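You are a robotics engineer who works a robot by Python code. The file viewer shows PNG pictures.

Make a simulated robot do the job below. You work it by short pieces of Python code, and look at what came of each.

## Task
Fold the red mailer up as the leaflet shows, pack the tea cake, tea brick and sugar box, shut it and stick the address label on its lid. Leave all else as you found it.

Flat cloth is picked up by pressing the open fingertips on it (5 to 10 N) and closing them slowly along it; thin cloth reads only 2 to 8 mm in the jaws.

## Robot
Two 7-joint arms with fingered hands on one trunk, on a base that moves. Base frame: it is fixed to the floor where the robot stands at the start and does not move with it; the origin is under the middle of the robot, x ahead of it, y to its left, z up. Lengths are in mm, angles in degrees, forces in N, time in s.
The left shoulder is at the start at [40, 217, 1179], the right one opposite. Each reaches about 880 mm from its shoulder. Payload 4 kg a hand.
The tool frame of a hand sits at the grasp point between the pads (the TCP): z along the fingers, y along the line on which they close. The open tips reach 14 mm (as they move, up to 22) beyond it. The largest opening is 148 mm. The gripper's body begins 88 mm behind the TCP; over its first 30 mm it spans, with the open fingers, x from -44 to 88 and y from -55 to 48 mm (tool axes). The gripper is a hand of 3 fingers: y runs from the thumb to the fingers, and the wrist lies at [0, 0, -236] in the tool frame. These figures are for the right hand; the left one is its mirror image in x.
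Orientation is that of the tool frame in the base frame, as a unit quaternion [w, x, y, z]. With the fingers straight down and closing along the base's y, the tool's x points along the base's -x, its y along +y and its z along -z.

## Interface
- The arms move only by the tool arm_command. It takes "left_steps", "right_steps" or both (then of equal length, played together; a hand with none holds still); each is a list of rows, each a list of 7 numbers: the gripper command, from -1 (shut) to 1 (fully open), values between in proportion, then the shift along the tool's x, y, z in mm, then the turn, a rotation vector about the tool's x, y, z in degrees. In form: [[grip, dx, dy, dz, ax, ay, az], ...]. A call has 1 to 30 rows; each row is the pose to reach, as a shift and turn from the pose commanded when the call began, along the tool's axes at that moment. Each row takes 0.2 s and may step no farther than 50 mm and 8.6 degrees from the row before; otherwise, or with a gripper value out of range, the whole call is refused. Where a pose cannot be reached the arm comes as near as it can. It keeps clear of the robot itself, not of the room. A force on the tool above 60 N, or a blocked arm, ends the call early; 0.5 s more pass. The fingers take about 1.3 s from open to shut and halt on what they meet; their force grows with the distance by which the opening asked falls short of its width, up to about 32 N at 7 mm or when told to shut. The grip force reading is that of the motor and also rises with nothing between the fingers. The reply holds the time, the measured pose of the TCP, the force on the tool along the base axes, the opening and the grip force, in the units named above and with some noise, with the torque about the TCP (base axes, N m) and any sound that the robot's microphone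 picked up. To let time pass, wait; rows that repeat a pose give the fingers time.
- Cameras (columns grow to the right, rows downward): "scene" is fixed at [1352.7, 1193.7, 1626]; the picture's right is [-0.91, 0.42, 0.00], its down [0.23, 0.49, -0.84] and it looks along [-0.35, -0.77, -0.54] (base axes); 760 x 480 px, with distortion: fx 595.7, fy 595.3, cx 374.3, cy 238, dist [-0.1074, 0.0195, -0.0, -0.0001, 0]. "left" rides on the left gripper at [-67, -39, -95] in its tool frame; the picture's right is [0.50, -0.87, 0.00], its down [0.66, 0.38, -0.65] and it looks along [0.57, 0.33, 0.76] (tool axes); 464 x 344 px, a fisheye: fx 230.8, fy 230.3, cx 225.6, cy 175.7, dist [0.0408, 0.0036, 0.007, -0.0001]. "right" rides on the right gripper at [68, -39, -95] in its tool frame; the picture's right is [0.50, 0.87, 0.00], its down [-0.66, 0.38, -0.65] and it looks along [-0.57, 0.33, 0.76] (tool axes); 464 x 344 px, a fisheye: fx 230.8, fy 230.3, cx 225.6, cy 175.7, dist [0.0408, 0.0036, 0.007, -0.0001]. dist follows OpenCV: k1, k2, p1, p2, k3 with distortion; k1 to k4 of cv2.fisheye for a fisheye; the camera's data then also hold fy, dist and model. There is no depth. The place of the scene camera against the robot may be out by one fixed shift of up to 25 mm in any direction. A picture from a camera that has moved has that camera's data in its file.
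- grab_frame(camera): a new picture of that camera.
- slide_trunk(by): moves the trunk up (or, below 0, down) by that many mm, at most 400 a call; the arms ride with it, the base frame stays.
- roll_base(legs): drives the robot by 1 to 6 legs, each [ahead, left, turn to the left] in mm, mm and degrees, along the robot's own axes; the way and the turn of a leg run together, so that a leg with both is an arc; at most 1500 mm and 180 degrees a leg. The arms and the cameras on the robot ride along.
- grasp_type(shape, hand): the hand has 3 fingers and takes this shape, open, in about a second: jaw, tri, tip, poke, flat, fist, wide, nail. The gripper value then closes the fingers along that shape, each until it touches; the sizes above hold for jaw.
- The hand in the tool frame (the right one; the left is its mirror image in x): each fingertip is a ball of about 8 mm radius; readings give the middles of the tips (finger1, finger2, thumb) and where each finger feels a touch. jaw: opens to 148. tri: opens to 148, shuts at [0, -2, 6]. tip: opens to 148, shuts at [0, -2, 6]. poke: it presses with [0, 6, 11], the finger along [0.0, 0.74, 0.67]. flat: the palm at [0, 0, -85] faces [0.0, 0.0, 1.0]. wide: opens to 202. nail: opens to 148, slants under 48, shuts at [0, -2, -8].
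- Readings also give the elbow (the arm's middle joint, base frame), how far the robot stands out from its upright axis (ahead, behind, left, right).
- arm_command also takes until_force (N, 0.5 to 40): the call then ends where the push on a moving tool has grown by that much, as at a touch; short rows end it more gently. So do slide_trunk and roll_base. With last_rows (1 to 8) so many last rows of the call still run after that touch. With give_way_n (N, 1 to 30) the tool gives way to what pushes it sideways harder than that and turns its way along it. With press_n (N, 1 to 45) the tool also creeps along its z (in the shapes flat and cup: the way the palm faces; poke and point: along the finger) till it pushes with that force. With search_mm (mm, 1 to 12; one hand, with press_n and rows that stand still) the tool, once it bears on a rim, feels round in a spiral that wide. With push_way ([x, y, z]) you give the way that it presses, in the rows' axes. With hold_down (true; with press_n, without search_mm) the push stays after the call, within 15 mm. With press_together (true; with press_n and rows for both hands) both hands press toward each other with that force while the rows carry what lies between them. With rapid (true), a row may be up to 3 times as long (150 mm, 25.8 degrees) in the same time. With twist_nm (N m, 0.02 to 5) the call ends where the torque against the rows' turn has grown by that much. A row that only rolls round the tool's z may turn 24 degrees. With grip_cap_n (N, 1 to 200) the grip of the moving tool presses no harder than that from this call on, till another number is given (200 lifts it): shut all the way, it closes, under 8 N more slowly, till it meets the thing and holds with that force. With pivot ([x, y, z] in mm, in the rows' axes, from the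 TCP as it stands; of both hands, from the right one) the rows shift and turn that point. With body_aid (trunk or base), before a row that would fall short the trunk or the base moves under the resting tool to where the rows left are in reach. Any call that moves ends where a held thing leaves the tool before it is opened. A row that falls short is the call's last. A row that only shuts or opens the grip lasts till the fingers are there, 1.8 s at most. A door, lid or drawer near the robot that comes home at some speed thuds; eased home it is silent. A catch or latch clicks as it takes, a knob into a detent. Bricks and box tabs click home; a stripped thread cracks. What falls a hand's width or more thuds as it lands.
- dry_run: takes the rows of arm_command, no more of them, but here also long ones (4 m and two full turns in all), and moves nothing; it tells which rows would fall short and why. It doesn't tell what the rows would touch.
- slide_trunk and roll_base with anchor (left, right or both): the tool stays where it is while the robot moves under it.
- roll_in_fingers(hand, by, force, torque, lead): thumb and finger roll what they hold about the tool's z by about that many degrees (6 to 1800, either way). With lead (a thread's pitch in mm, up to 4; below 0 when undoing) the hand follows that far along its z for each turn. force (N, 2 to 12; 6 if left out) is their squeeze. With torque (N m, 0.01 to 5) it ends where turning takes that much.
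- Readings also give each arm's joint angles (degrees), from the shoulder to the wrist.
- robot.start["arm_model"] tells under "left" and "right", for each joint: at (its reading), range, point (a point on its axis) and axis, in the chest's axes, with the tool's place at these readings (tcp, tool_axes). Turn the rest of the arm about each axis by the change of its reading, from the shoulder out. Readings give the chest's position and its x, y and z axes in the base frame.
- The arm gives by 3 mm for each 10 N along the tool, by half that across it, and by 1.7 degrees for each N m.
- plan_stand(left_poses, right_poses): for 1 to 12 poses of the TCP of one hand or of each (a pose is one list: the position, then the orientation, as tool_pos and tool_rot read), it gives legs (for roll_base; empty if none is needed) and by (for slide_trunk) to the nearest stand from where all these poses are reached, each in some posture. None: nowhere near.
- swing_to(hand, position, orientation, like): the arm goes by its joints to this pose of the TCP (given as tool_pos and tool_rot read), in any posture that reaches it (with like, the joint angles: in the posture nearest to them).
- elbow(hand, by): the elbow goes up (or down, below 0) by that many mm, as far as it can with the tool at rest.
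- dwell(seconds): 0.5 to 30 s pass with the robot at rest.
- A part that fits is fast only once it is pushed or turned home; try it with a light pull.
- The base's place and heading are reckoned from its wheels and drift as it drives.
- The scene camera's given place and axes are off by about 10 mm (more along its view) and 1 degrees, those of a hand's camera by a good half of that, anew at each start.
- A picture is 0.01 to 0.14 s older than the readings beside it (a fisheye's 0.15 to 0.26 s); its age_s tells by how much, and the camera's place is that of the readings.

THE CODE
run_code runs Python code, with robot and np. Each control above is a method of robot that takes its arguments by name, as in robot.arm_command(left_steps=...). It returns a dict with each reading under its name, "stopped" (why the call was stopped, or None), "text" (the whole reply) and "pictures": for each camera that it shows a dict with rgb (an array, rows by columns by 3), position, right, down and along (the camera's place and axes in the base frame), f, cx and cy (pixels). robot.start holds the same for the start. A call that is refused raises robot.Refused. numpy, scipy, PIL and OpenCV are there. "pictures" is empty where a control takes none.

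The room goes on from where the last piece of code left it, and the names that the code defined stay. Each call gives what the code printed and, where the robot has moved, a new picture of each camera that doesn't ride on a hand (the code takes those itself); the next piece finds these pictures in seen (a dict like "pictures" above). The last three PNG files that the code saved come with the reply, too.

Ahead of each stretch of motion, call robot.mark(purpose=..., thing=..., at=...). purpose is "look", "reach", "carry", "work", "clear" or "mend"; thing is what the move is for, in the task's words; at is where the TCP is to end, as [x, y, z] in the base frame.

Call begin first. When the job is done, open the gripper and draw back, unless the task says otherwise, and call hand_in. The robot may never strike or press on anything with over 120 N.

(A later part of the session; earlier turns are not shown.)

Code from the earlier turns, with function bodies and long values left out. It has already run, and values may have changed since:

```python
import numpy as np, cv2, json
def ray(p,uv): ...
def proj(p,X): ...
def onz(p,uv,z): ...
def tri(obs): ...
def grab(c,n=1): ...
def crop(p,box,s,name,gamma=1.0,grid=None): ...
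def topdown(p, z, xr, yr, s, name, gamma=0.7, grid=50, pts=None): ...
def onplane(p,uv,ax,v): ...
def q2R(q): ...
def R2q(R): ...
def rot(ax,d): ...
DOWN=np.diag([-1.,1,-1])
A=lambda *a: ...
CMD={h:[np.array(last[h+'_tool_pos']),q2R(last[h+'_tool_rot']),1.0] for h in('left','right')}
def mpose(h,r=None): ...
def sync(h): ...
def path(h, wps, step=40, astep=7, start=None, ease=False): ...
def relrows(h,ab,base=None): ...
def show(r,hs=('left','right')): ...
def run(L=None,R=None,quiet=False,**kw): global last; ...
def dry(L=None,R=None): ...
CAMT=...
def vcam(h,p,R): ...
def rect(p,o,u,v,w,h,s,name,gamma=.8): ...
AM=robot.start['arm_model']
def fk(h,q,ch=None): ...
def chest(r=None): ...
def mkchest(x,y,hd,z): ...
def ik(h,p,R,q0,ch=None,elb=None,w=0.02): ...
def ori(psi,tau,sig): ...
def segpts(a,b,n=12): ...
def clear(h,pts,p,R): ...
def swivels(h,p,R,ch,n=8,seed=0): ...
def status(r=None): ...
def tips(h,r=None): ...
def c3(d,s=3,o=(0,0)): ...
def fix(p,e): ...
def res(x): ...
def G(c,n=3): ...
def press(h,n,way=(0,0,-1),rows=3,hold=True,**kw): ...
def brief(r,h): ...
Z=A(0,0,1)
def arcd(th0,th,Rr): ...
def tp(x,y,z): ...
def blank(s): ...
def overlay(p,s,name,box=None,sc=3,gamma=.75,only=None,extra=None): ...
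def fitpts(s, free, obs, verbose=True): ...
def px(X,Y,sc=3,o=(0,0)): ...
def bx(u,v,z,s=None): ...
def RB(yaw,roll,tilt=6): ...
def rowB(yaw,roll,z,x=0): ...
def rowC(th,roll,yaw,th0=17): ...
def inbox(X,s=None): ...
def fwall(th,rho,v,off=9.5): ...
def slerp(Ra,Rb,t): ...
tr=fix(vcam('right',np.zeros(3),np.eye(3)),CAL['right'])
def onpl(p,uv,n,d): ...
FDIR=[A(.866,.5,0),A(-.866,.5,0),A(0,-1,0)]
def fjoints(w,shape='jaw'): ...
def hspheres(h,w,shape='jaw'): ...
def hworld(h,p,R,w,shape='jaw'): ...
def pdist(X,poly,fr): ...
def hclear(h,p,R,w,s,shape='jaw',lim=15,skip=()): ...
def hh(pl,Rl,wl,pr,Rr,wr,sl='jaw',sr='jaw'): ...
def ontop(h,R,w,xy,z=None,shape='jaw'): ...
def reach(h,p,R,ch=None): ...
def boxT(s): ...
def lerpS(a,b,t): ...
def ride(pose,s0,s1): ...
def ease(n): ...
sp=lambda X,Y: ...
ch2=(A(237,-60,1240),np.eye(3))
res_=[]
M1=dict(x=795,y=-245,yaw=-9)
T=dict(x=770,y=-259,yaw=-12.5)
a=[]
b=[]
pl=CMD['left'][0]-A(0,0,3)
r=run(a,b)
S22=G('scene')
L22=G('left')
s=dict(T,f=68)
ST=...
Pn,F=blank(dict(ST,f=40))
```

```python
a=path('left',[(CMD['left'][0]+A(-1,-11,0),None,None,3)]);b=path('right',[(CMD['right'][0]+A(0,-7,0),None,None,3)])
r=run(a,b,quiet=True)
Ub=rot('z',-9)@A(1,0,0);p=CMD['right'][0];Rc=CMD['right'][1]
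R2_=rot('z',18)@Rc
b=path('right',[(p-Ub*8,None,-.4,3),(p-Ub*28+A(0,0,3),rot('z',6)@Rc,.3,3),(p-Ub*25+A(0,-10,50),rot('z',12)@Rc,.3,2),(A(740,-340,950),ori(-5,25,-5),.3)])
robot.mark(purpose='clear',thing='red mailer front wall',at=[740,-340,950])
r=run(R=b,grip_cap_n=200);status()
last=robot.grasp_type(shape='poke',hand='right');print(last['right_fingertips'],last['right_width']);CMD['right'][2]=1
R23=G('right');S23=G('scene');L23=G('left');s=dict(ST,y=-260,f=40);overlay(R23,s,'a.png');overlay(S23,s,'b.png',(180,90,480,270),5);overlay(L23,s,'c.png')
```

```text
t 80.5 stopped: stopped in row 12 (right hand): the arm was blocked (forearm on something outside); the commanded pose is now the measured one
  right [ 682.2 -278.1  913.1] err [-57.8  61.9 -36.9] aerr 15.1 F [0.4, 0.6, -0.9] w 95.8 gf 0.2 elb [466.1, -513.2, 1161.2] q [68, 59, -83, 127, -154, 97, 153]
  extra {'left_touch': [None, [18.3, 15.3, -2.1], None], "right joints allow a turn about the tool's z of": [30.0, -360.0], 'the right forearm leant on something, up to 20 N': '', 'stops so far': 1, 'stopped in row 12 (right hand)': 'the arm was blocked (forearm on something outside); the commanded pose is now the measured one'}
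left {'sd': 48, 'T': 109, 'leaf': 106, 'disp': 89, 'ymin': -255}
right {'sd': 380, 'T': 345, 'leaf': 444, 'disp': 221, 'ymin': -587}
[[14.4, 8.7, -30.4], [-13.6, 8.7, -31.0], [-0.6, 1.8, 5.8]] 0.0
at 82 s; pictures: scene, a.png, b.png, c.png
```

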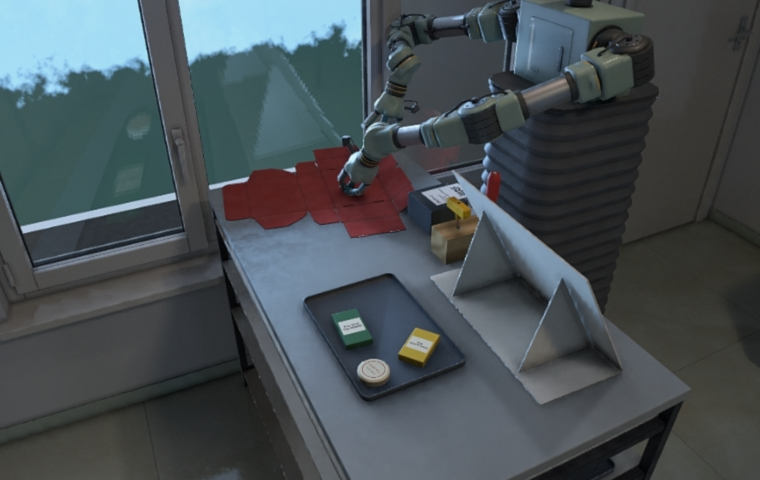

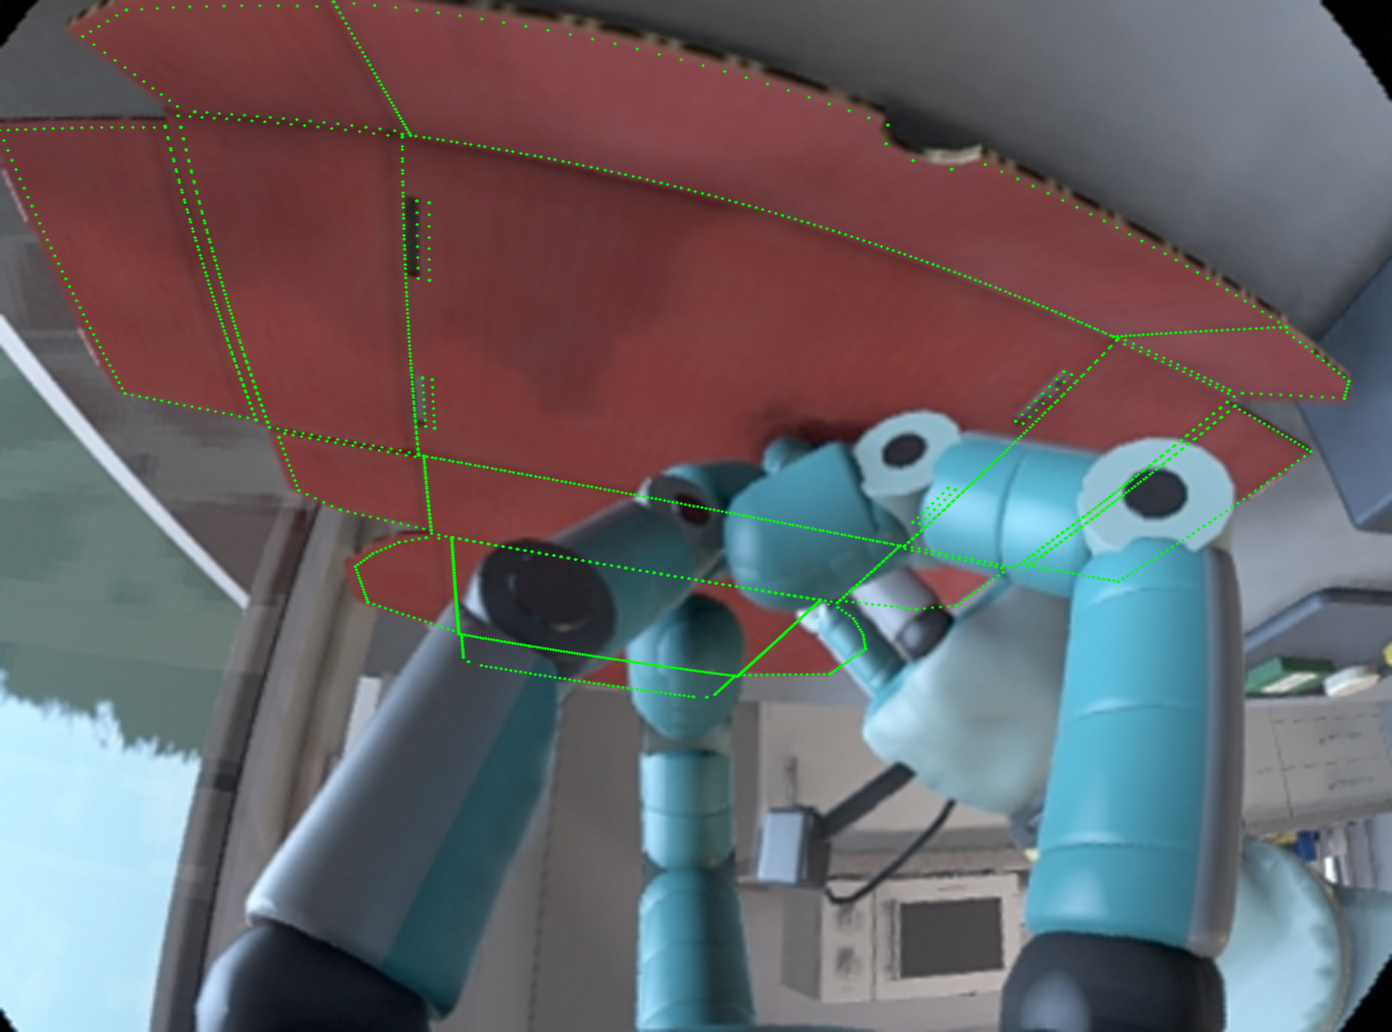

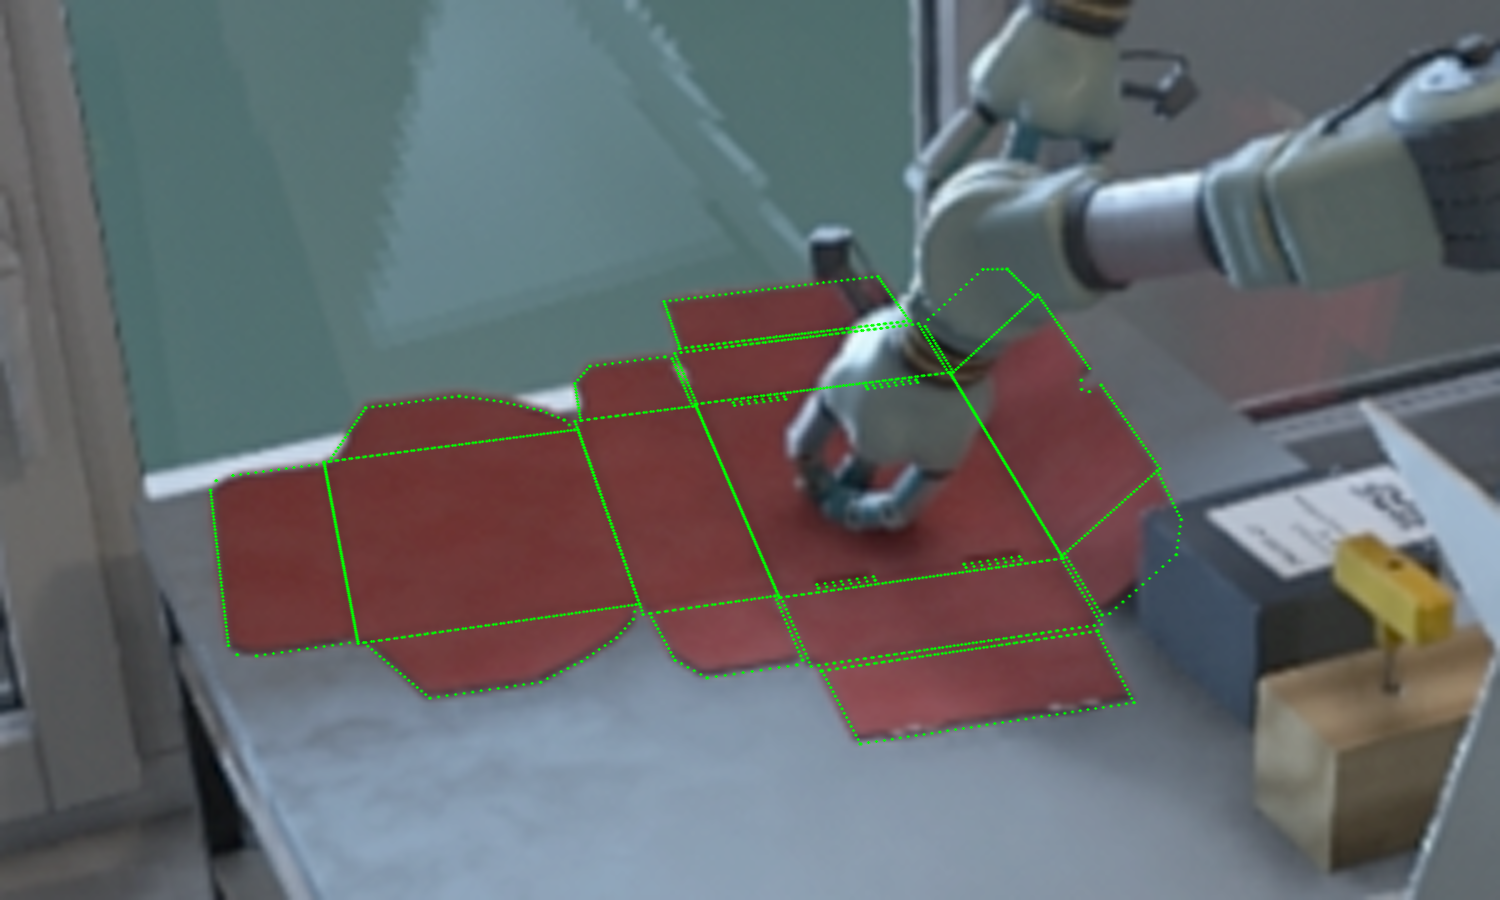

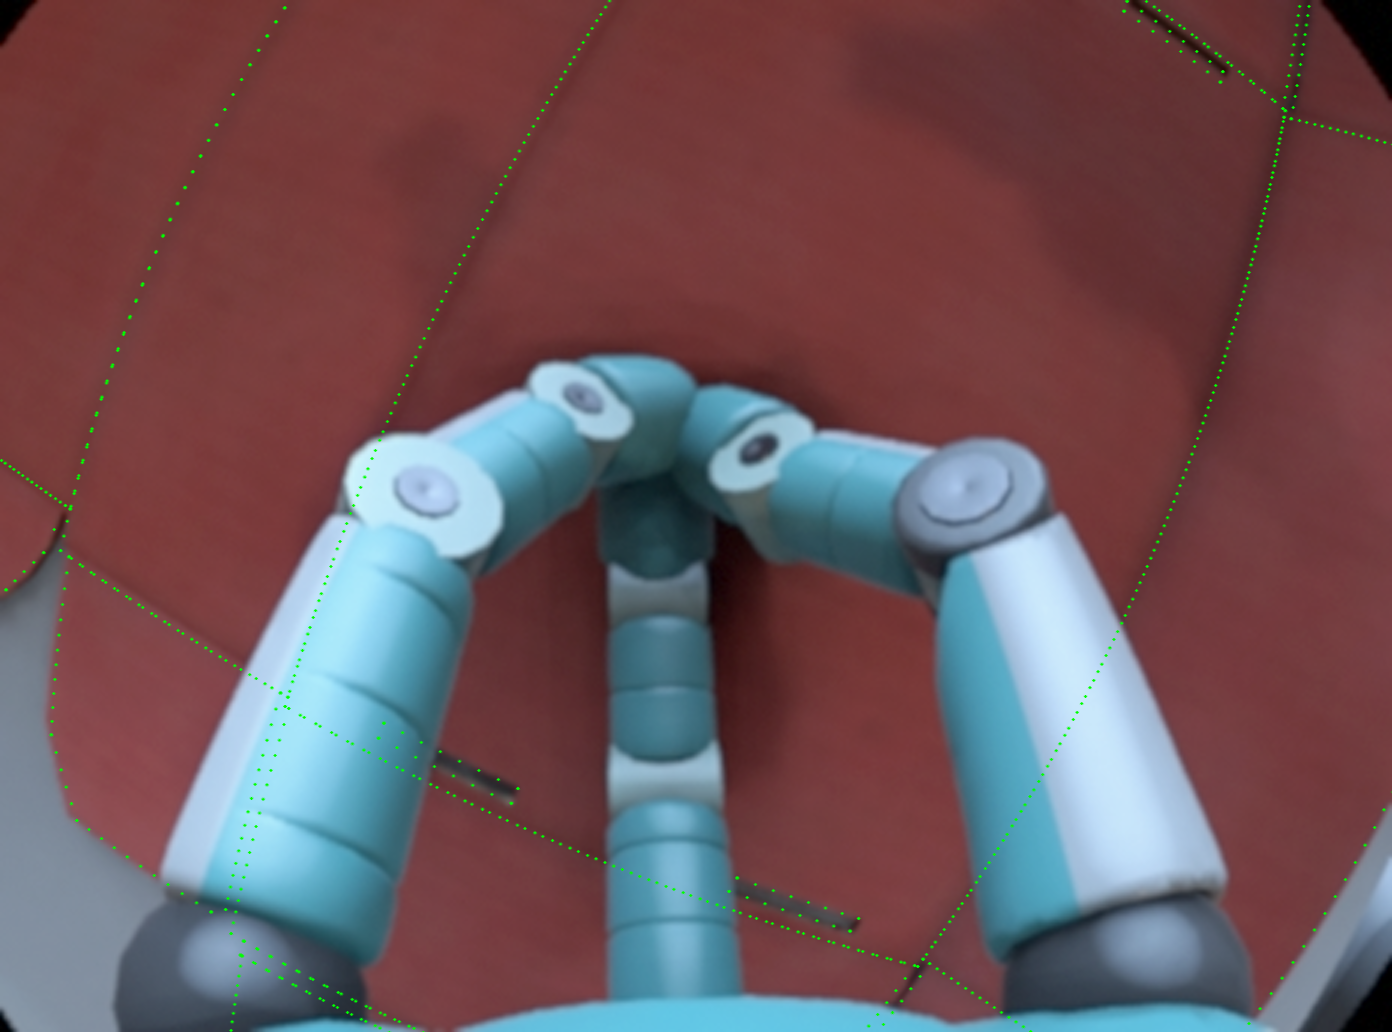

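```python
X=onpl(tr,[px(548,590),px(680,500)],A(1,0,0),9);print('thumb',-X[:,1],X[:,2])
X=onpl(tr,[px(1155,494),px(903,451)],A(.5,-.866,0),9);print('f1',X@A(.866,.5,0),X[:,2])
def hspheres(h,w,shape='jaw'):
    out=[];tag=[]
    for i,d in enumerate(FDIR):
        Q=fjoints(w,shape)
        if shape=='poke': Q=(A(36,-92),A(28,-39),A(14,-8),A(-1.8,5.8)) if i==2 else (A(36,-92),A(56,-44),A(37,-22),A(17,-30.5))
        J=[d*q[0]+A(0,0,q[1]) for q in Q]
        for k,(n,rad) in enumerate(((7,10.5),(5,9),(4,8))):
            for q in np.linspace(J[k],J[k+1],n): out.append([*q,rad]);tag.append(f'f{i}.{k}')
        tag[-1]=f'tip{i}'
    for az in range(0,360,30):
        out.append([27*np.cos(np.radians(az)),27*np.sin(np.radians(az)),-106,19]);tag.append('palm')
    for z,rad in((-125,36),(-150,30),(-175,30),(-205,42),(-236,52)): out.append([0,0,z,rad]);tag.append('wrist')
    c=CAMT[h][0]
    for q,rad in((c*1.08,17),(c*.75+A(0,0,-42),12)): out.append([*q,rad]);tag.append('cam')
    return np.array(out),np.array(tag)
import functools
hspheres=functools.lru_cache(None)(hspheres)
def swivel(sh,el,wr):
    e=(wr-sh)/np.linalg.norm(wr-sh);up=Z-e*e[2];up/=np.linalg.norm(up);sd=np.cross(up,e);o=el-sh
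    return np.degrees(np.arctan2(o@up,abs(o@sd)))
def elbowat(h,sh,wr,sw):
    d=np.linalg.norm(wr-sh);e=(wr-sh)/d;d=min(d,645);x=(366.4**2-279.3**2+d*d)/(2*d);o=np.sqrt(max(0,366.4**2-x*x))
    up=Z-e*e[2];up/=np.linalg.norm(up);sd=np.cross(up,e)*(1 if h=='left' else -1)
    return sh+e*x+o*(sd*np.cos(np.radians(sw))+up*np.sin(np.radians(sw)))
def shoulder(h,ch=None): ch=ch or chest();return ch[0]+ch[1]@np.array(AM[h]['point'][1])
def cursw(h): p,R=mpose(h);return swivel(shoulder(h),np.array(last[h+'_elbow']),p-236*R[:,2])
def armcheck(h,rows,sw=None,ch=None,dsw=(0,-15,15)):
    sw=cursw(h) if sw is None else sw;sh=shoulder(h,ch);out=[]
    for d_ in dsw:
        w={}
        for p,R,g in rows:
            wr=p-236*R[:,2];el=elbowat(h,sh,wr,sw+d_);pts=np.array([sh,sh,sh,el,el,wr,wr]);c=clear(h,pts,p,R)
            for k,v in c.items(): w[k]=min(w.get(k,1e9),v)
        out.append((int(sw+d_),{k:w[k] for k in(('sd','T','leaf','disp') if h=='left' else ('ymin','disp'))}))
    print(h,'reach',min(reach(h,p,R,ch) for p,R,g in rows),max(reach(h,p,R,ch) for p,R,g in rows),out)
print(cursw('left'),cursw('right'))
ST=fitpts(dict(ST,y=-260,f=40),['x','y','yaw','f'],[(R23,'floor',(-81,-121),px(404,133)),(R23,'slotRf',(-58,116.5),px(412,197)),(R23,'slotRf',(-26,116.5),px(414,277)),(R23,'iR',2,px(120,391)),(R23,'iL',1,px(1310,452)),(R23,'slotLf',(-58,116.5),px(1062,374)),(R23,'f',2,px(884,122)),(R23,'f',6,px(984,153)),(L23,'slotLf',(-58,116.5),px(858,924)),(L23,'slotLb',(26,116.5),px(513,794))])
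TIP=A(-.6,1.8,5.8)
def hookpose(s,R,ab=(50,58),dep=10):
    o,a_,b_,n=blank(s)[1]['wR'];return o+a_*ab[0]+b_*ab[1]-n*(2.2+dep)-R@TIP
for th in(0,30,60,95):
    s=dict(ST,b=th,lid=-min(8,th/3),wR=min(5,th/4));best=[]
    for pitch in range(20,95,8):
      for roll in(5,12,19,26):
        for sig in(0,-20,-40,-60):
            R=rot('z',ST['yaw'])@rot('y',-pitch)@rot('x',roll)@rot('z',sig)@DOWN;p=hookpose(s,R)
            X,rad,tag=hworld('right',p,R,0,'poke');Pn,F=blank(s);keep=~np.isin(tag,['tip2','f2.2'])
            keep&=~((tag=='f2.1')&(np.linalg.norm(X-(p+R@TIP),axis=1)<32))
            m=min((pdist(X[keep],Pn[k],F[k])-rad[keep]).min() for k in('wR','lid','b','ebR','sR','iR','efR','t'))
            nrm=F['wR'][3];slope=np.degrees(np.arcsin(-(R@A(0,.74,.67))@nrm))
            best.append((round(float(m),1),pitch,roll,sig,int((X[:,1]-rad).min()),reach('right',p,R,mkchest(231,0,15,1240)),int(slope)))
    print(th,sorted([b for b in best if b[4]>-562 and b[0]>2],key=lambda t:t[5] if th==0 else -t[0])[:8])
```

```text
thumb [26.8  9.1] [-40.9 -13.3]
f1 [61.1 36.6] [-44.4 -19.7]
0.6194081446771842 -1.0714373268178814
{'x': 771.5, 'y': -261.3, 'yaw': -9.2, 'f': 39.3} res [ 0.2 -0.4  2.3  0.7  1.9 -0.1  0.4  0.  -0.5 -0.3  1.  -0.7  0.1 -1.6 -0.6  1.4 -0.5 -1.2  1.2 -1.3]
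0 [(2.7, 36, 5, -60, -502, 605, 7), (5.9, 36, 12, -60, -532, 617, 5), (5.2, 28, 5, -60, -507, 622, 15), (2.3, 44, 19, -60, -556, 623, -4), (2.3, 28, 12, -40, -537, 634, 14), (8.7, 28, 12, -60, -536, 634, 12), (8.6, 36, 19, -60, -560, 634, 2), (7.2, 20, 5, -60, -512, 644, 22)]
30 [(12.8, 52, 19, -60, -552, 579, 4), (11.1, 44, 19, -60, -556, 587, 10), (10.8, 36, 12, -40, -531, 584, 20), (10.5, 44, 12, -60, -527, 569, 14), (10.5, 52, 12, -60, -523, 561, 7), (10.3, 28, 12, -20, -536, 603, 24), (9.9, 44, 19, -40, -556, 587, 9), (9.9, 60, 19, -60, -549, 577, -2)]
60 [(12.3, 84, 19, -60, -538, 543, 2), (11.7, 76, 19, -60, -539, 529, 9), (10.8, 60, 19, -20, -544, 520, 16), (10.5, 76, 12, -60, -510, 511, 12), (10.4, 68, 12, -60, -511, 502, 19), (10.0, 68, 12, -40, -512, 503, 18), (10.0, 68, 19, -40, -541, 522, 13), (9.8, 84, 12, -60, -509, 525, 6)]
95 [(10.3, 92, 26, 0, -556, 516, 11), (9.8, 92, 12, -20, -498, 479, 24), (9.5, 84, 26, 0, -556, 498, 11), (9.5, 92, 19, 0, -527, 496, 18), (9.2, 92, 19, -20, -527, 496, 17), (8.7, 84, 19, 0, -527, 477, 18), (8.6, 92, 5, -20, -471, 464, 30), (8.3, 84, 12, 0, -498, 458, 25)]
at 82 s; pictures: none, as the robot has not moved
```

```python
from scipy.optimize import minimize
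def bstate(th,s=None):
    f=min(1,th/16);soft=1-.3*np.clip((th-20)/70,0,1)
    return dict(s or ST,b=th,lid=-8*f*soft,wR=10*f*soft)
def Rhook(pitch,roll,sig): return rot('z',ST['yaw'])@rot('y',-pitch)@rot('x',roll)@rot('z',sig)@DOWN
AB=A(50,66)
def evalhook(th,x,ch,dep=None):
    s=bstate(th);R=Rhook(*x[:3]);Pn,F=blank(s);dep=x[3]
    o,a_,b_,n=F['wR'];p=o+a_*AB[0]+b_*AB[1]-n*(2.2+dep)-R@TIP
    X,rad,tag=hworld('right',p,R,0,'poke');th_=np.isin(tag,['tip2','f2.2','f2.1'])
    dth=(pdist(X[th_],Pn['wR'],F['wR'])-rad[th_]).min()
    m=min((pdist(X[~th_],Pn[k],F[k])-rad[~th_]).min() for k in('wR','lid','b','ebR','sR','iR','efR','t','f'))
    tb=(np.hypot(np.maximum(0,X[:,2]-800),np.maximum(0,-431-X[:,1]))-rad).min()
    el=elbowat('right',shoulder('right',ch),p-236*R[:,2],-15)
    slope=np.degrees(np.arcsin(-(R@A(0,.62,.78))@n))
    return dict(p=p,R=R,dth=dth,m=m,tb=tb,ymin=(X[:,1]-rad).min(),reach=reach('right',p,R,ch),ely=el[1],slope=slope)
chH=mkchest(231,5,15,1200);prev=A(40,12,-60,9);KN={}
for th in(0,16,35,60,85,110,138):
    def cost(x):
        e=evalhook(th,x,chH);rel=lambda v:max(0,v)**2
        return 2*e['dth']**2+rel(7-e['m'])+rel(3-e['tb'])+.3*rel(-552-e['ymin'])+.1*rel(np.linalg.norm(e['p']-236*e['R'][:,2]-shoulder('right',chH))-622)+.1*rel(-475-e['ely'])+(.05 if th<40 else .01)*rel(e['slope']-(12 if th<40 else 25))+.004*((x[:3]-prev[:3])**2).sum()+.01*rel(x[0]-92)
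    o=min((minimize(cost,prev+d,method='Powell',options=dict(maxiter=6,xtol=.05,ftol=.01)) for d in(A(0,0,0,0),A(15,0,10,2))),key=lambda o:o.fun);prev=o.x;KN[th]=o.x
    e=evalhook(th,o.x,chH);print(th,o.x,{k:(round(float(v),1) if np.ndim(v)==0 else v) for k,v in e.items() if k!='R'})
```

```text
0 [ 39.   13.2 -61.2   8.6] {'p': array([ 960.2, -454.5,  794.5]), 'dth': 0.0, 'm': 7.0, 'tb': 9.2, 'ymin': -536.5, 'reach': 607.0, 'ely': -446.8, 'slope': 11.2}
16 [ 40.1  13.4 -61.1   8.9] {'p': array([ 956.7, -455.2,  832.8]), 'dth': 0.0, 'm': 13.9, 'tb': 29.4, 'ymin': -537.4, 'reach': 590.0, 'ely': -465.5, 'slope': 12.1}
35 [ 76.6   4.  -64.6   8. ] {'p': array([ 939.2, -451.1,  873.5]), 'dth': 0.0, 'm': 6.9, 'tb': 13.3, 'ymin': -491.2, 'reach': 527.0, 'ely': -476.0, 'slope': 1.2}
60 [ 93.2   2.4 -66.9   9.7] {'p': array([ 899.8, -444.7,  915.2]), 'dth': 0.0, 'm': 8.1, 'tb': 24.8, 'ymin': -483.0, 'reach': 504.0, 'ely': -475.5, 'slope': 10.5}
85 [105.5  18.4 -68.7  10.9] {'p': array([ 846.1, -437.6,  937.2]), 'dth': 0.0, 'm': 7.0, 'tb': 26.3, 'ymin': -528.6, 'reach': 520.0, 'ely': -476.8, 'slope': 16.5}
110 [108.6  26.  -68.4  15.7] {'p': array([ 790.8, -430. ,  936.1]), 'dth': -0.2, 'm': 6.3, 'tb': 19.6, 'ymin': -552.2, 'reach': 515.0, 'ely': -473.5, 'slope': 29.1}
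138 [124.6  28.4 -39.7  10.3] {'p': array([ 728.2, -420.2,  901.4]), 'dth': -2.3, 'm': -6.5, 'tb': 2.5, 'ymin': -555.7, 'reach': 561.0, 'ely': -440.1, 'slope': 24.2}
at 82 s; pictures: none, as the robot has not moved
```

```python
SCH={0:(39,13,-60),16:(44,13,-60),35:(58,12,-57),60:(73,13,-45),85:(87,16,-26),103:(96,20,-12)}
def hookat(th,ch):
    ks=sorted(SCH);x=A(*[np.interp(th,ks,[SCH[k][i] for k in ks]) for i in range(3)])
    for dep in np.arange(8,20,.5):
        e=evalhook(th,np.r_[x,dep],ch)
        if e['dth']>-.3: break
    e['dep']=dep;return e
chH=(A(237,0,1185),np.eye(3));HP={}
for th in(0,8,16,25,35,48,60,72,85,95,103):
    e=HP[th]=hookat(th,chH);print(th,{k:(round(float(v),1) if np.ndim(v)==0 else v) for k,v in e.items() if k!='R'})
sh=shoulder('right',chH)
for q0 in(A(55,40,-50,30,-150,60,160),A(55,40,-50,30,-150,60,-160),A(55,40,-50,30,100,-60,60),A(55,40,-50,30,150,60,-140),A(55,40,-50,30,-30,-60,100)):
    q=q0;out=[]
    for th in(0,16,35,60,85,103):
        e=HP[th];q,err,pts=ik('right',e['p'],e['R'],q,chH,elb=elbowat('right',sh,e['p']-236*e['R'][:,2],-35),w=.004);out.append((q.round().astype(int).tolist(),round(err),pts[3].round().astype(int).tolist()))
    print(*out,sep='\n');print()
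```

```text
0 {'p': array([ 960.2, -454.6,  794.7]), 'dth': -0.1, 'm': 6.6, 'tb': 8.8, 'ymin': -535.9, 'reach': 635.0, 'ely': -415.0, 'slope': 11.5, 'dep': 8.5}
8 {'p': array([ 959.5, -455.1,  814.4]), 'dth': -0.2, 'm': 10.2, 'tb': 17.4, 'ymin': -535.3, 'reach': 624.0, 'ely': -436.9, 'slope': 10.3, 'dep': 8.0}
16 {'p': array([ 956.4, -455. ,  833.4]), 'dth': -0.0, 'm': 13.0, 'tb': 30.0, 'ymin': -533.9, 'reach': 611.0, 'ely': -454.5, 'slope': 9.0, 'dep': 8.0}
25 {'p': array([ 950.2, -454.1,  853.5]), 'dth': -0.1, 'm': 12.7, 'tb': 47.7, 'ymin': -528.2, 'reach': 588.0, 'ely': -475.6, 'slope': 11.5, 'dep': 8.5}
35 {'p': array([ 940. , -452.6,  874.1]), 'dth': -0.1, 'm': 11.8, 'tb': 50.6, 'ymin': -521.8, 'reach': 563.0, 'ely': -491.9, 'slope': 14.4, 'dep': 9.5}
48 {'p': array([ 921.8, -450. ,  898.1]), 'dth': -0.3, 'm': 10.8, 'tb': 52.8, 'ymin': -519.0, 'reach': 536.0, 'ely': -506.7, 'slope': 18.8, 'dep': 10.5}
60 {'p': array([ 901.2, -447. ,  916. ]), 'dth': 0.0, 'm': 9.5, 'tb': 51.5, 'ymin': -516.4, 'reach': 514.0, 'ely': -515.3, 'slope': 22.6, 'dep': 12.0}
72 {'p': array([ 876.7, -443.5,  930. ]), 'dth': -0.2, 'm': 7.9, 'tb': 49.1, 'ymin': -517.7, 'reach': 497.0, 'ely': -520.4, 'slope': 25.3, 'dep': 12.5}
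85 {'p': array([ 847.9, -439.3,  939. ]), 'dth': -0.1, 'm': 5.9, 'tb': 47.9, 'ymin': -519.4, 'reach': 484.0, 'ely': -520.7, 'slope': 27.1, 'dep': 13.5}
95 {'p': array([ 824. , -435.7,  941.5]), 'dth': -0.2, 'm': 4.6, 'tb': 50.3, 'ymin': -524.9, 'reach': 480.0, 'ely': -518.4, 'slope': 26.4, 'dep': 13.5}
103 {'p': array([ 804.9, -432.9,  940.5]), 'dth': 0.0, 'm': 3.7, 'tb': 53.2, 'ymin': -529.4, 'reach': 480.0, 'ely': -514.5, 'slope': 25.0, 'dep': 13.5}
([57, 34, -40, 31, -121, 52, 119], 0, [548, -405, 1035])
([51, 40, -36, 49, -129, 53, 130], 0, [516, -436, 1022])
([38, 45, -27, 70, -138, 42, 141], 0, [460, -464, 990])
([23, 47, -16, 86, -145, 29, 139], 0, [398, -479, 962])
([7, 46, -5, 95, -135, 12, 112], 0, [335, -477, 935])
([-2, 48, -4, 96, -161, -9, 133], 0, [296, -489, 941])

([85, 40, -138, 54, -90, 4, -169], 32, [563, -435, 1137])
([89, 43, -140, 59, -91, 1, -169], 19, [553, -451, 1161])
([66, 56, -87, 70, -137, 16, -169], 0, [480, -505, 1096])
([44, 63, -59, 83, -161, 11, -169], 16, [416, -531, 1061])
([37, 69, -55, 80, -161, -18, -169], 70, [378, -551, 1076])
([24, 62, -36, 63, -161, -56, -169], 108, [372, -531, 1024])

([57, 34, -41, 31, 87, -52, -34], 0, [548, -405, 1036])
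([51, 40, -36, 49, 79, -53, -23], 0, [516, -436, 1022])
([38, 45, -27, 70, 64, -42, -17], 0, [460, -464, 990])
([23, 47, -16, 86, 50, -29, -26], 0, [398, -479, 962])
([7, 46, -5, 95, 51, -12, -62], 0, [335, -477, 935])
([-2, 43, 2, 96, -37, 10, -4], 0, [295, -469, 920])

([57, 34, -42, 31, 88, -51, -34], 0, [548, -406, 1037])
([51, 40, -36, 49, 79, -53, -23], 0, [516, -436, 1022])
([38, 45, -27, 70, 64, -42, -17], 0, [460, -464, 990])
([23, 47, -16, 86, 50, -29, -26], 0, [398, -479, 962])
([7, 46, -5, 95, 51, -12, -62], 0, [335, -477, 935])
([-2, 43, 2, 96, -37, 10, -4], 0, [295, -469, 920])

([57, 34, -39, 31, 85, -52, -34], 0, [548, -404, 1034])
([51, 40, -36, 49, 79, -53, -23], 0, [516, -436, 1022])
([38, 45, -27, 70, 64, -42, -17], 0, [460, -464, 990])
([23, 47, -16, 86, 50, -29, -26], 0, [398, -479, 962])
([7, 46, -5, 95, 51, -12, -62], 0, [335, -477, 935])
([-2, 43, 2, 96, -37, 10, -4], 0, [295, -469, 920])
at 82 s; pictures: none, as the robot has not moved
```

```python
sync('left');sync('right');CMD['left'][2]=-1
RH=ori(ST['yaw']-22,42,-30);pH=ontop('left',RH,0,bx(-20,55,0))
print(hclear('left',pH,RH,0,dict(ST,f=40,b=138,lid=-10),lim=30),hclear('left',pH,RH,0,dict(ST,f=45,b=103,lid=-6),lim=30))
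a=path('left',[(CMD['left'][0]+A(-5,3,45),None,None,2),(pH+A(0,0,75),RH,None,5)])
armcheck('left',a);print([hh(p,R,0,*mpose('right'),0,sr='poke')[0] for p,R,g in a])
chN=mkchest(231,50,20,1210);armcheck('left',[(pH,RH,0)],ch=chN)
armcheck('right',[(HP[t]['p'],HP[t]['R'],0) for t in HP],ch=chN,sw=-15)
```

```text
{'floor': (0, 'tip2'), 'f': (22, 'f2.0'), 'b': (27, 'f1.1'), 'lid': (13, 'f1.0'), 'wL': (21, 'palm'), 't': (15, 'wrist'), 'sL': (29, 'f0.0')} {'floor': (0, 'tip2'), 'f': (18, 'palm'), 'efL': (29, 'palm'), 'sL': (29, 'f0.0')}
left reach 516 612 [(0, {'sd': 55, 'T': 117, 'leaf': 82, 'disp': 99}), (-14, {'sd': 19, 'T': 96, 'leaf': 72, 'disp': 99}), (15, {'sd': 81, 'T': 132, 'leaf': 103, 'disp': 99})]
[63, 64, 48, 33, 20, 8, 0, -1]
left reach 619 619 [(0, {'sd': 59, 'T': 145, 'leaf': 170, 'disp': 75}), (-14, {'sd': 49, 'T': 140, 'leaf': 165, 'disp': 75}), (15, {'sd': 76, 'T': 153, 'leaf': 180, 'disp': 75})]
right reach 496 625 [(-15, {'ymin': -535, 'disp': 310}), (-30, {'ymin': -535, 'disp': 299}), (0, {'ymin': -545, 'disp': 319})]
at 82 s; pictures: none, as the robot has not moved
```

```python
robot.mark(purpose='mend',thing='right elbow, clear of the window',at=CMD['right'][0].tolist())
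last=robot.elbow(hand='right',by=-130);sync('right');show(last,('right',));print(cursw('right'),last['stands out'])
Rw=HP[0]['R'];pw=HP[0]['p']+A(-35,15,110)
b=path('right',[(A(800,-290,930),slerp(CMD['right'][1],Rw,.4),1),(pw,Rw,1)],step=35)
a=path('left',[(CMD['left'][0]+A(-5,3,45),None,None,3),(pH+A(0,0,75),RH,None,len(b)-3)])
armcheck('right',b);print([hh(x[0],x[1],0,y[0],y[1],0,sr='poke')[0] for x,y in zip(a,b)]);d=dry(a,b)
```

```text
t 83.1 stopped: stopped (right hand): the arm was blocked; the commanded pose is now the measured one
  right [ 681.1 -276.9  913.2] err [0. 0. 0.] aerr 0.0 F [-0.1, -0.8, -0.1] w 0.0 gf 0.0 elb [465.2, -515.4, 1148.0] q [64, 59, -78, 127, -156, 100, 150]
  extra {'right hand out of reach, approached as far as the arm can': 'row 1', 'the right forearm leant on something, up to 20 N': '', 'stops so far': 2, 'stopped (right hand)': 'the arm was blocked; the commanded pose is now the measured one'}
-3.8074245942723244 [613.0, 276.0, 281.0, 583.0]
right reach 376 583 [(-3, {'ymin': -581, 'disp': 227}), (-18, {'ymin': -565, 'disp': 227}), (11, {'ymin': -580, 'disp': 227})]
[47, 35, 31, 8, 18, 53, 74, 99, 130, 164]
every row is in reach
left fingertips at the last pose, as now bent (base frame): [[765.0, -213.0, 891.0], [766.0, -202.0, 891.0], [758.0, -209.0, 886.0]]
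right fingertips at the last pose, as now bent (base frame): [[904.0, -425.0, 933.0], [917.0, -456.0, 940.0], [929.0, -440.0, 901.0]]
at 83 s; pictures: scene
```

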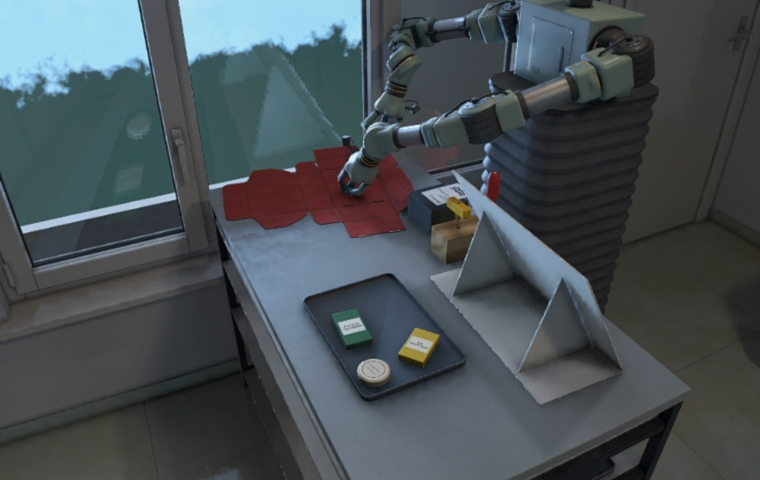

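```python
sync('left');CMD['left'][2]=-1
robot.mark(purpose='mend',thing='right elbow, clear of the window',at=(CMD['left'][0]+A(-15,0,135)).tolist())
a=path('left',[(CMD['left'][0]+A(-10,-5,135),None,None,4)]);print(hh(a[-1][0],a[-1][1],0,*mpose('right'),0,sr='poke'))
r=run(L=a);status()
# predicted clearance after the ride
o=A(231,0,0);Rz=rot('z',20);mv=lambda X:(X-o)@Rz.T+o+A(0,50,0)
p,R,pts=fk('left',last['left_joint angles']);print(clear('left',mv(pts),mv(p),Rz@R))
```

```text
(39, 'f2.0', 'f1.0')
t 85.2 stopped: None
  left [ 788.2 -225.5  951.5] err [-3.6  1.6  0.3] aerr 0.0 F [0.8, -0.4, 0.1] w 0.0 gf 31.7 elb [631.4, 151.8, 1205.3] q [86, -5, -102, 66, -100, 49, -76]
  extra {"left joints allow a turn about the tool's z of": [90.0, -280.0], 'the right forearm leant on something, up to 15 N': '', 'stops so far': 2}
left {'sd': 138, 'T': 198, 'leaf': 114, 'disp': 167, 'ymin': -258}
right {'sd': 379, 'T': 344, 'leaf': 443, 'disp': 220, 'ymin': -585}
{'sd': 142, 'T': 100, 'leaf': 52, 'disp': 129, 'ymin': -6}
at 85 s; pictures: scene
```

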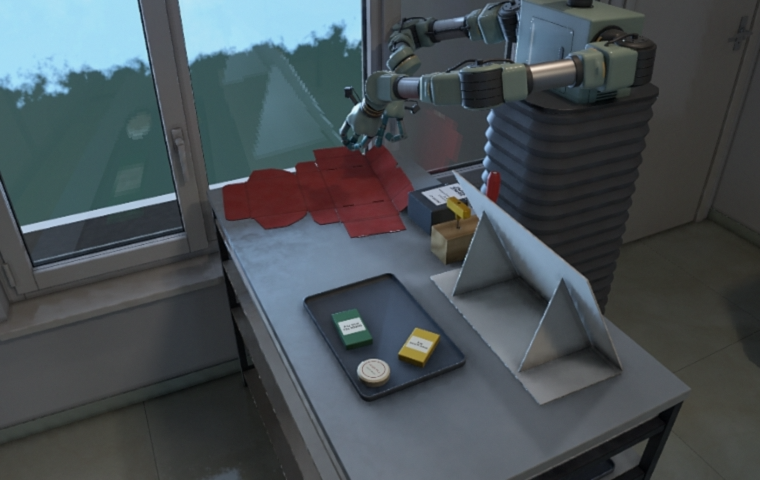

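```python
robot.mark(purpose='mend',thing='right elbow, clear of the window',at=mv(CMD['right'][0]).tolist())
last=robot.roll_base(legs=[[6,50,20]]);sync('left');sync('right');show(last);status();print(last['robot x, y, heading'],last['chest position'],cursw('left'),cursw('right'))
R24=G('right');L24=G('left');overlay(R24,ST,'a.png');overlay(L24,ST,'b.png')
```

```text
t 87.5 stopped: None
  left [830.3  24.7 950.2] err [0. 0. 0.] aerr 0.0 F [-0.3, -0.1, -0.4] w 0.0 gf 32.1 elb [552.5, 329.7, 1209.5] q [86, -5, -102, 66, -100, 49, -76]
  right [748.3 -58.5 913. ] err [0. 0. 0.] aerr 0.0 F [0.7, -0.4, 0.3] w 0.0 gf 0.0 elb [624.6, -353.7, 1149.9] q [64, 59, -78, 127, -156, 100, 150]
  extra {'the right forearm leant on something, up to 15 N': '', 'stops so far': 2}
left {'sd': 142, 'T': 100, 'leaf': 54, 'disp': 128, 'ymin': -7}
right {'sd': 200, 'T': 147, 'leaf': 233, 'disp': 84, 'ymin': -427}
[228.8, 51.5, 19.6] [235.5, 49.7, 1237.0] 10.246998859968341 -3.5233980672420273
at 87 s; pictures: scene, a.png, b.png
```

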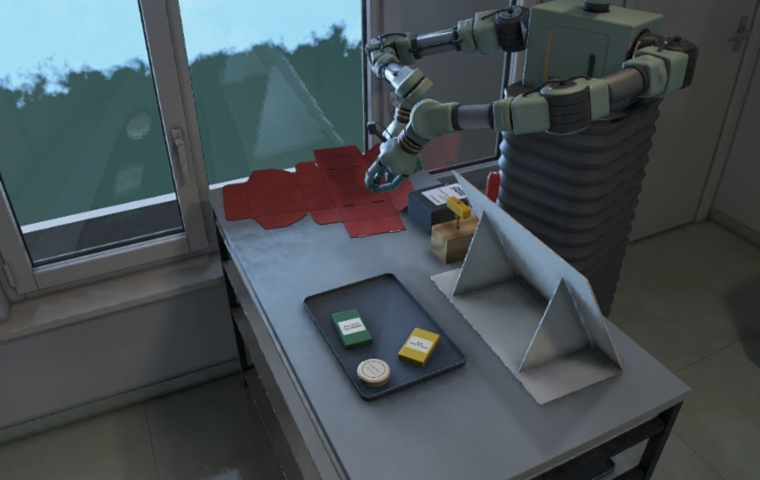

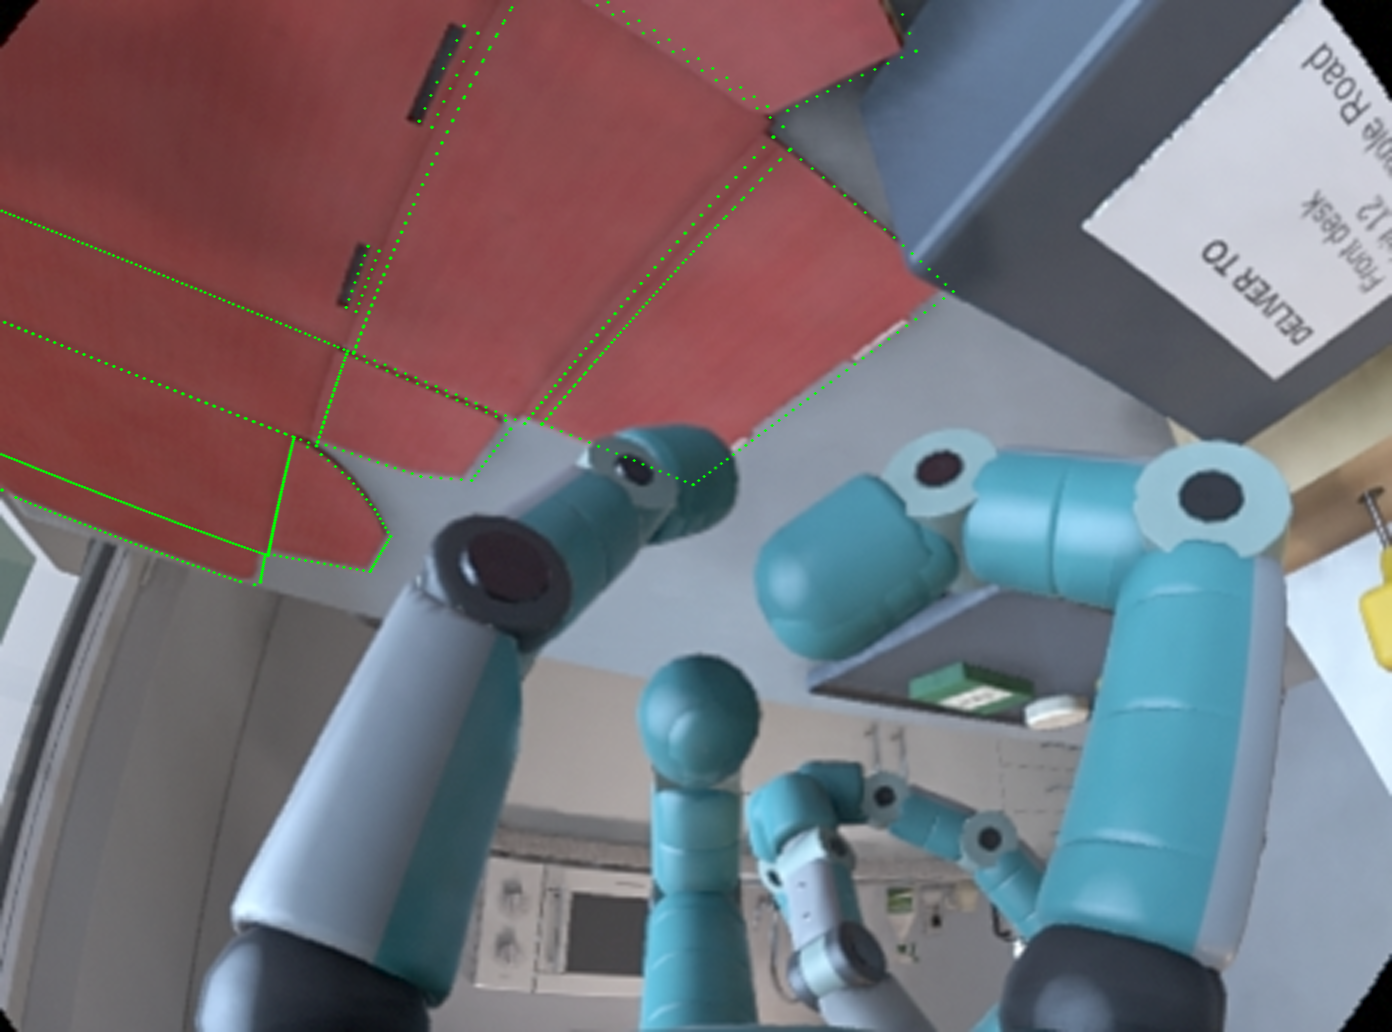

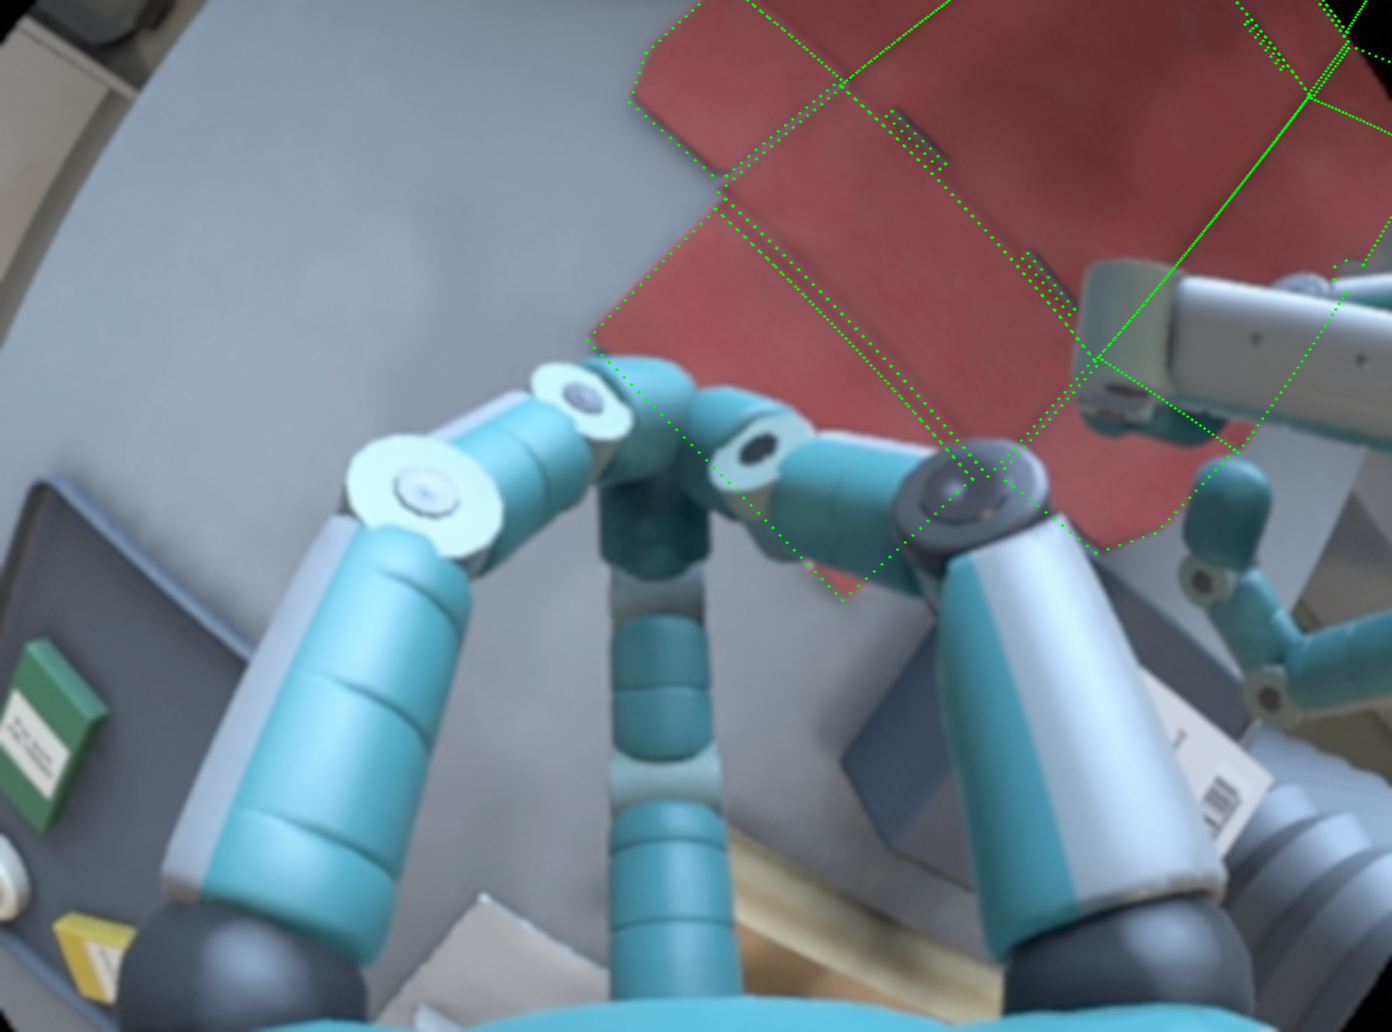

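```python
print(last['right_fingertips'])
X=onpl(tr,[px(502,568),px(632,465)],A(1,0,0),9);print('thumb',-X[:,1],X[:,2])
X=onpl(tr,[px(1210,495),px(938,467)],A(.5,-.866,0),9);print('f1',X@A(.866,.5,0),X[:,2])
CMD['left'][2]=-1;CMD['right'][2]=1
Rw=HP[0]['R'];pw=HP[0]['p']+A(-5,-12,85)
b=path('right',[(A(850,-220,930),slerp(CMD['right'][1],Rw,.45),1),(pw,Rw,1)],step=35)
a=path('left',[(CMD['left'][0]+A(-5,-30,0),None,None,3),(pH+A(0,0,60),RH,None,len(b)-3)])
armcheck('right',b);armcheck('left',a);print([hh(x[0],x[1],0,y[0],y[1],0,sr='poke')[0] for x,y in zip(a,b)]);d=dry(a,b)
```

```text
[[16.9, 8.8, -32.6], [-16.7, 10.5, -32.7], [0.0, 0.1, 6.6]]
thumb [32.6 17.6] [-40.3 -10. ]
f1 [66.3 40. ] [-47.7 -25.7]
right reach 361 608 [(-3, {'ymin': -547, 'disp': 98}), (-18, {'ymin': -547, 'disp': 98}), (11, {'ymin': -547, 'disp': 98})]
left reach 576 606 [(10, {'sd': 97, 'T': 102, 'leaf': 56, 'disp': 74}), (-4, {'sd': 71, 'T': 102, 'leaf': 50, 'disp': 74}), (25, {'sd': 124, 'T': 102, 'leaf': 62, 'disp': 74})]
[51, 72, 85, 77, 77, 86, 103, 122, 140, 150, 159, 172, 187, 201]
left hand would fall short: row 10, 11, 12, 13, 14 (row 10: joint 2 at its end (1 is at the shoulder); short by 7.0 mm and 1.0 degrees; no clear posture reaches the last pose from here; it does with the base 0.0 mm ahead and -100.0 to the left; with body_aid the robot looks for a place from which the rows are in reach)
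left fingertips at the last pose, as now bent (base frame): [[766.0, -212.0, 877.0], [767.0, -201.0, 876.0], [759.0, -208.0, 872.0]]
right fingertips at the last pose, as now bent (base frame): [[932.0, -452.0, 909.0], [945.0, -483.0, 916.0], [957.0, -466.0, 878.0]]
at 87 s; pictures: scene
```

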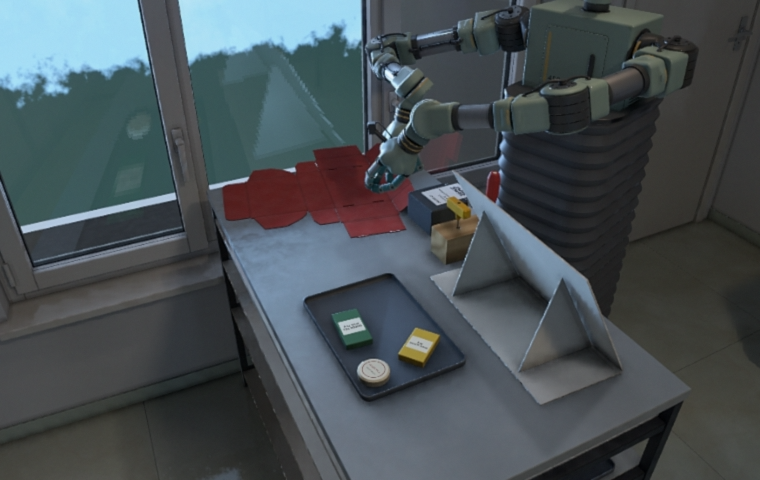

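```python
def hspheres(h,w,shape='jaw'):
    out=[];tag=[]
    for i,d in enumerate(FDIR):
        Q=fjoints(w,shape)
        if shape=='poke': Q=(A(36,-92),A(32,-39),A(16.5,-9),A(0,6.3)) if i==2 else (A(36,-92),A(64,-47),A(39,-25),A(19.3,-32.6))
        J=[d*q[0]+A(0,0,q[1]) for q in Q]
        for k,(n,rad) in enumerate(((7,10.5),(5,9),(4,8))):
            for q in np.linspace(J[k],J[k+1],n): out.append([*q,rad]);tag.append(f'f{i}.{k}')
        tag[-1]=f'tip{i}'
    for az in range(0,360,30):
        out.append([27*np.cos(np.radians(az)),27*np.sin(np.radians(az)),-106,19]);tag.append('palm')
    for z,rad in((-125,36),(-150,30),(-175,30),(-205,42),(-236,52)): out.append([0,0,z,rad]);tag.append('wrist')
    c=CAMT[h][0]
    for q,rad in((c*1.08,17),(c*.75+A(0,0,-42),12)): out.append([*q,rad]);tag.append('cam')
    return np.array(out),np.array(tag)
hspheres=functools.lru_cache(None)(hspheres);TIP=A(0,0,6.3)
def q2of(h,p,R,ch,sw=0):
    sh=shoulder(h,ch);el=elbowat(h,sh,p-236*R[:,2],sw);d=ch[1].T@(el-sh);return np.degrees(np.arcsin(d[1]/np.linalg.norm(d)))*(1 if h=='left' else -1)
print('check',q2of('left',*mpose('left'),chest(),cursw('left')),last['left_joint angles'][1])
chN=(chest()[0]-A(0,0,30),chest()[1]);res_=[]
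for hd in(-20,-30,-40,-50,-60):
  for tau in(42,48,54):
    for sig in(-30,150):
      for u in(-30,-20,-10):
        for v in(70,90):
          R=ori(ST['yaw']+hd,tau,sig);p=ontop('left',R,0,bx(u,v,0))
          c=hclear('left',p,R,0,dict(ST,f=40,b=138,lid=-10),lim=40,skip=('floor','sL'))
          m=min([x[0] for x in c.values()]+[40]);q2=q2of('left',p,R,chN,5)
          res_.append((m,hd,tau,sig,u,v,reach('left',p,R,chN),int(q2),clear('left',np.array([shoulder('left',chN)]*3+[elbowat('left',shoulder('left',chN),p-236*R[:,2],5)]*2+[p-236*R[:,2]]*2),p,R)))
for x in sorted([x for x in res_ if x[7]>=-20 and x[0]>7],key=lambda t:-t[0])[:14]: print(x)
```

```text
check -10.203939205107124 -5.3
at 87 s; pictures: none, as the robot has not moved
```

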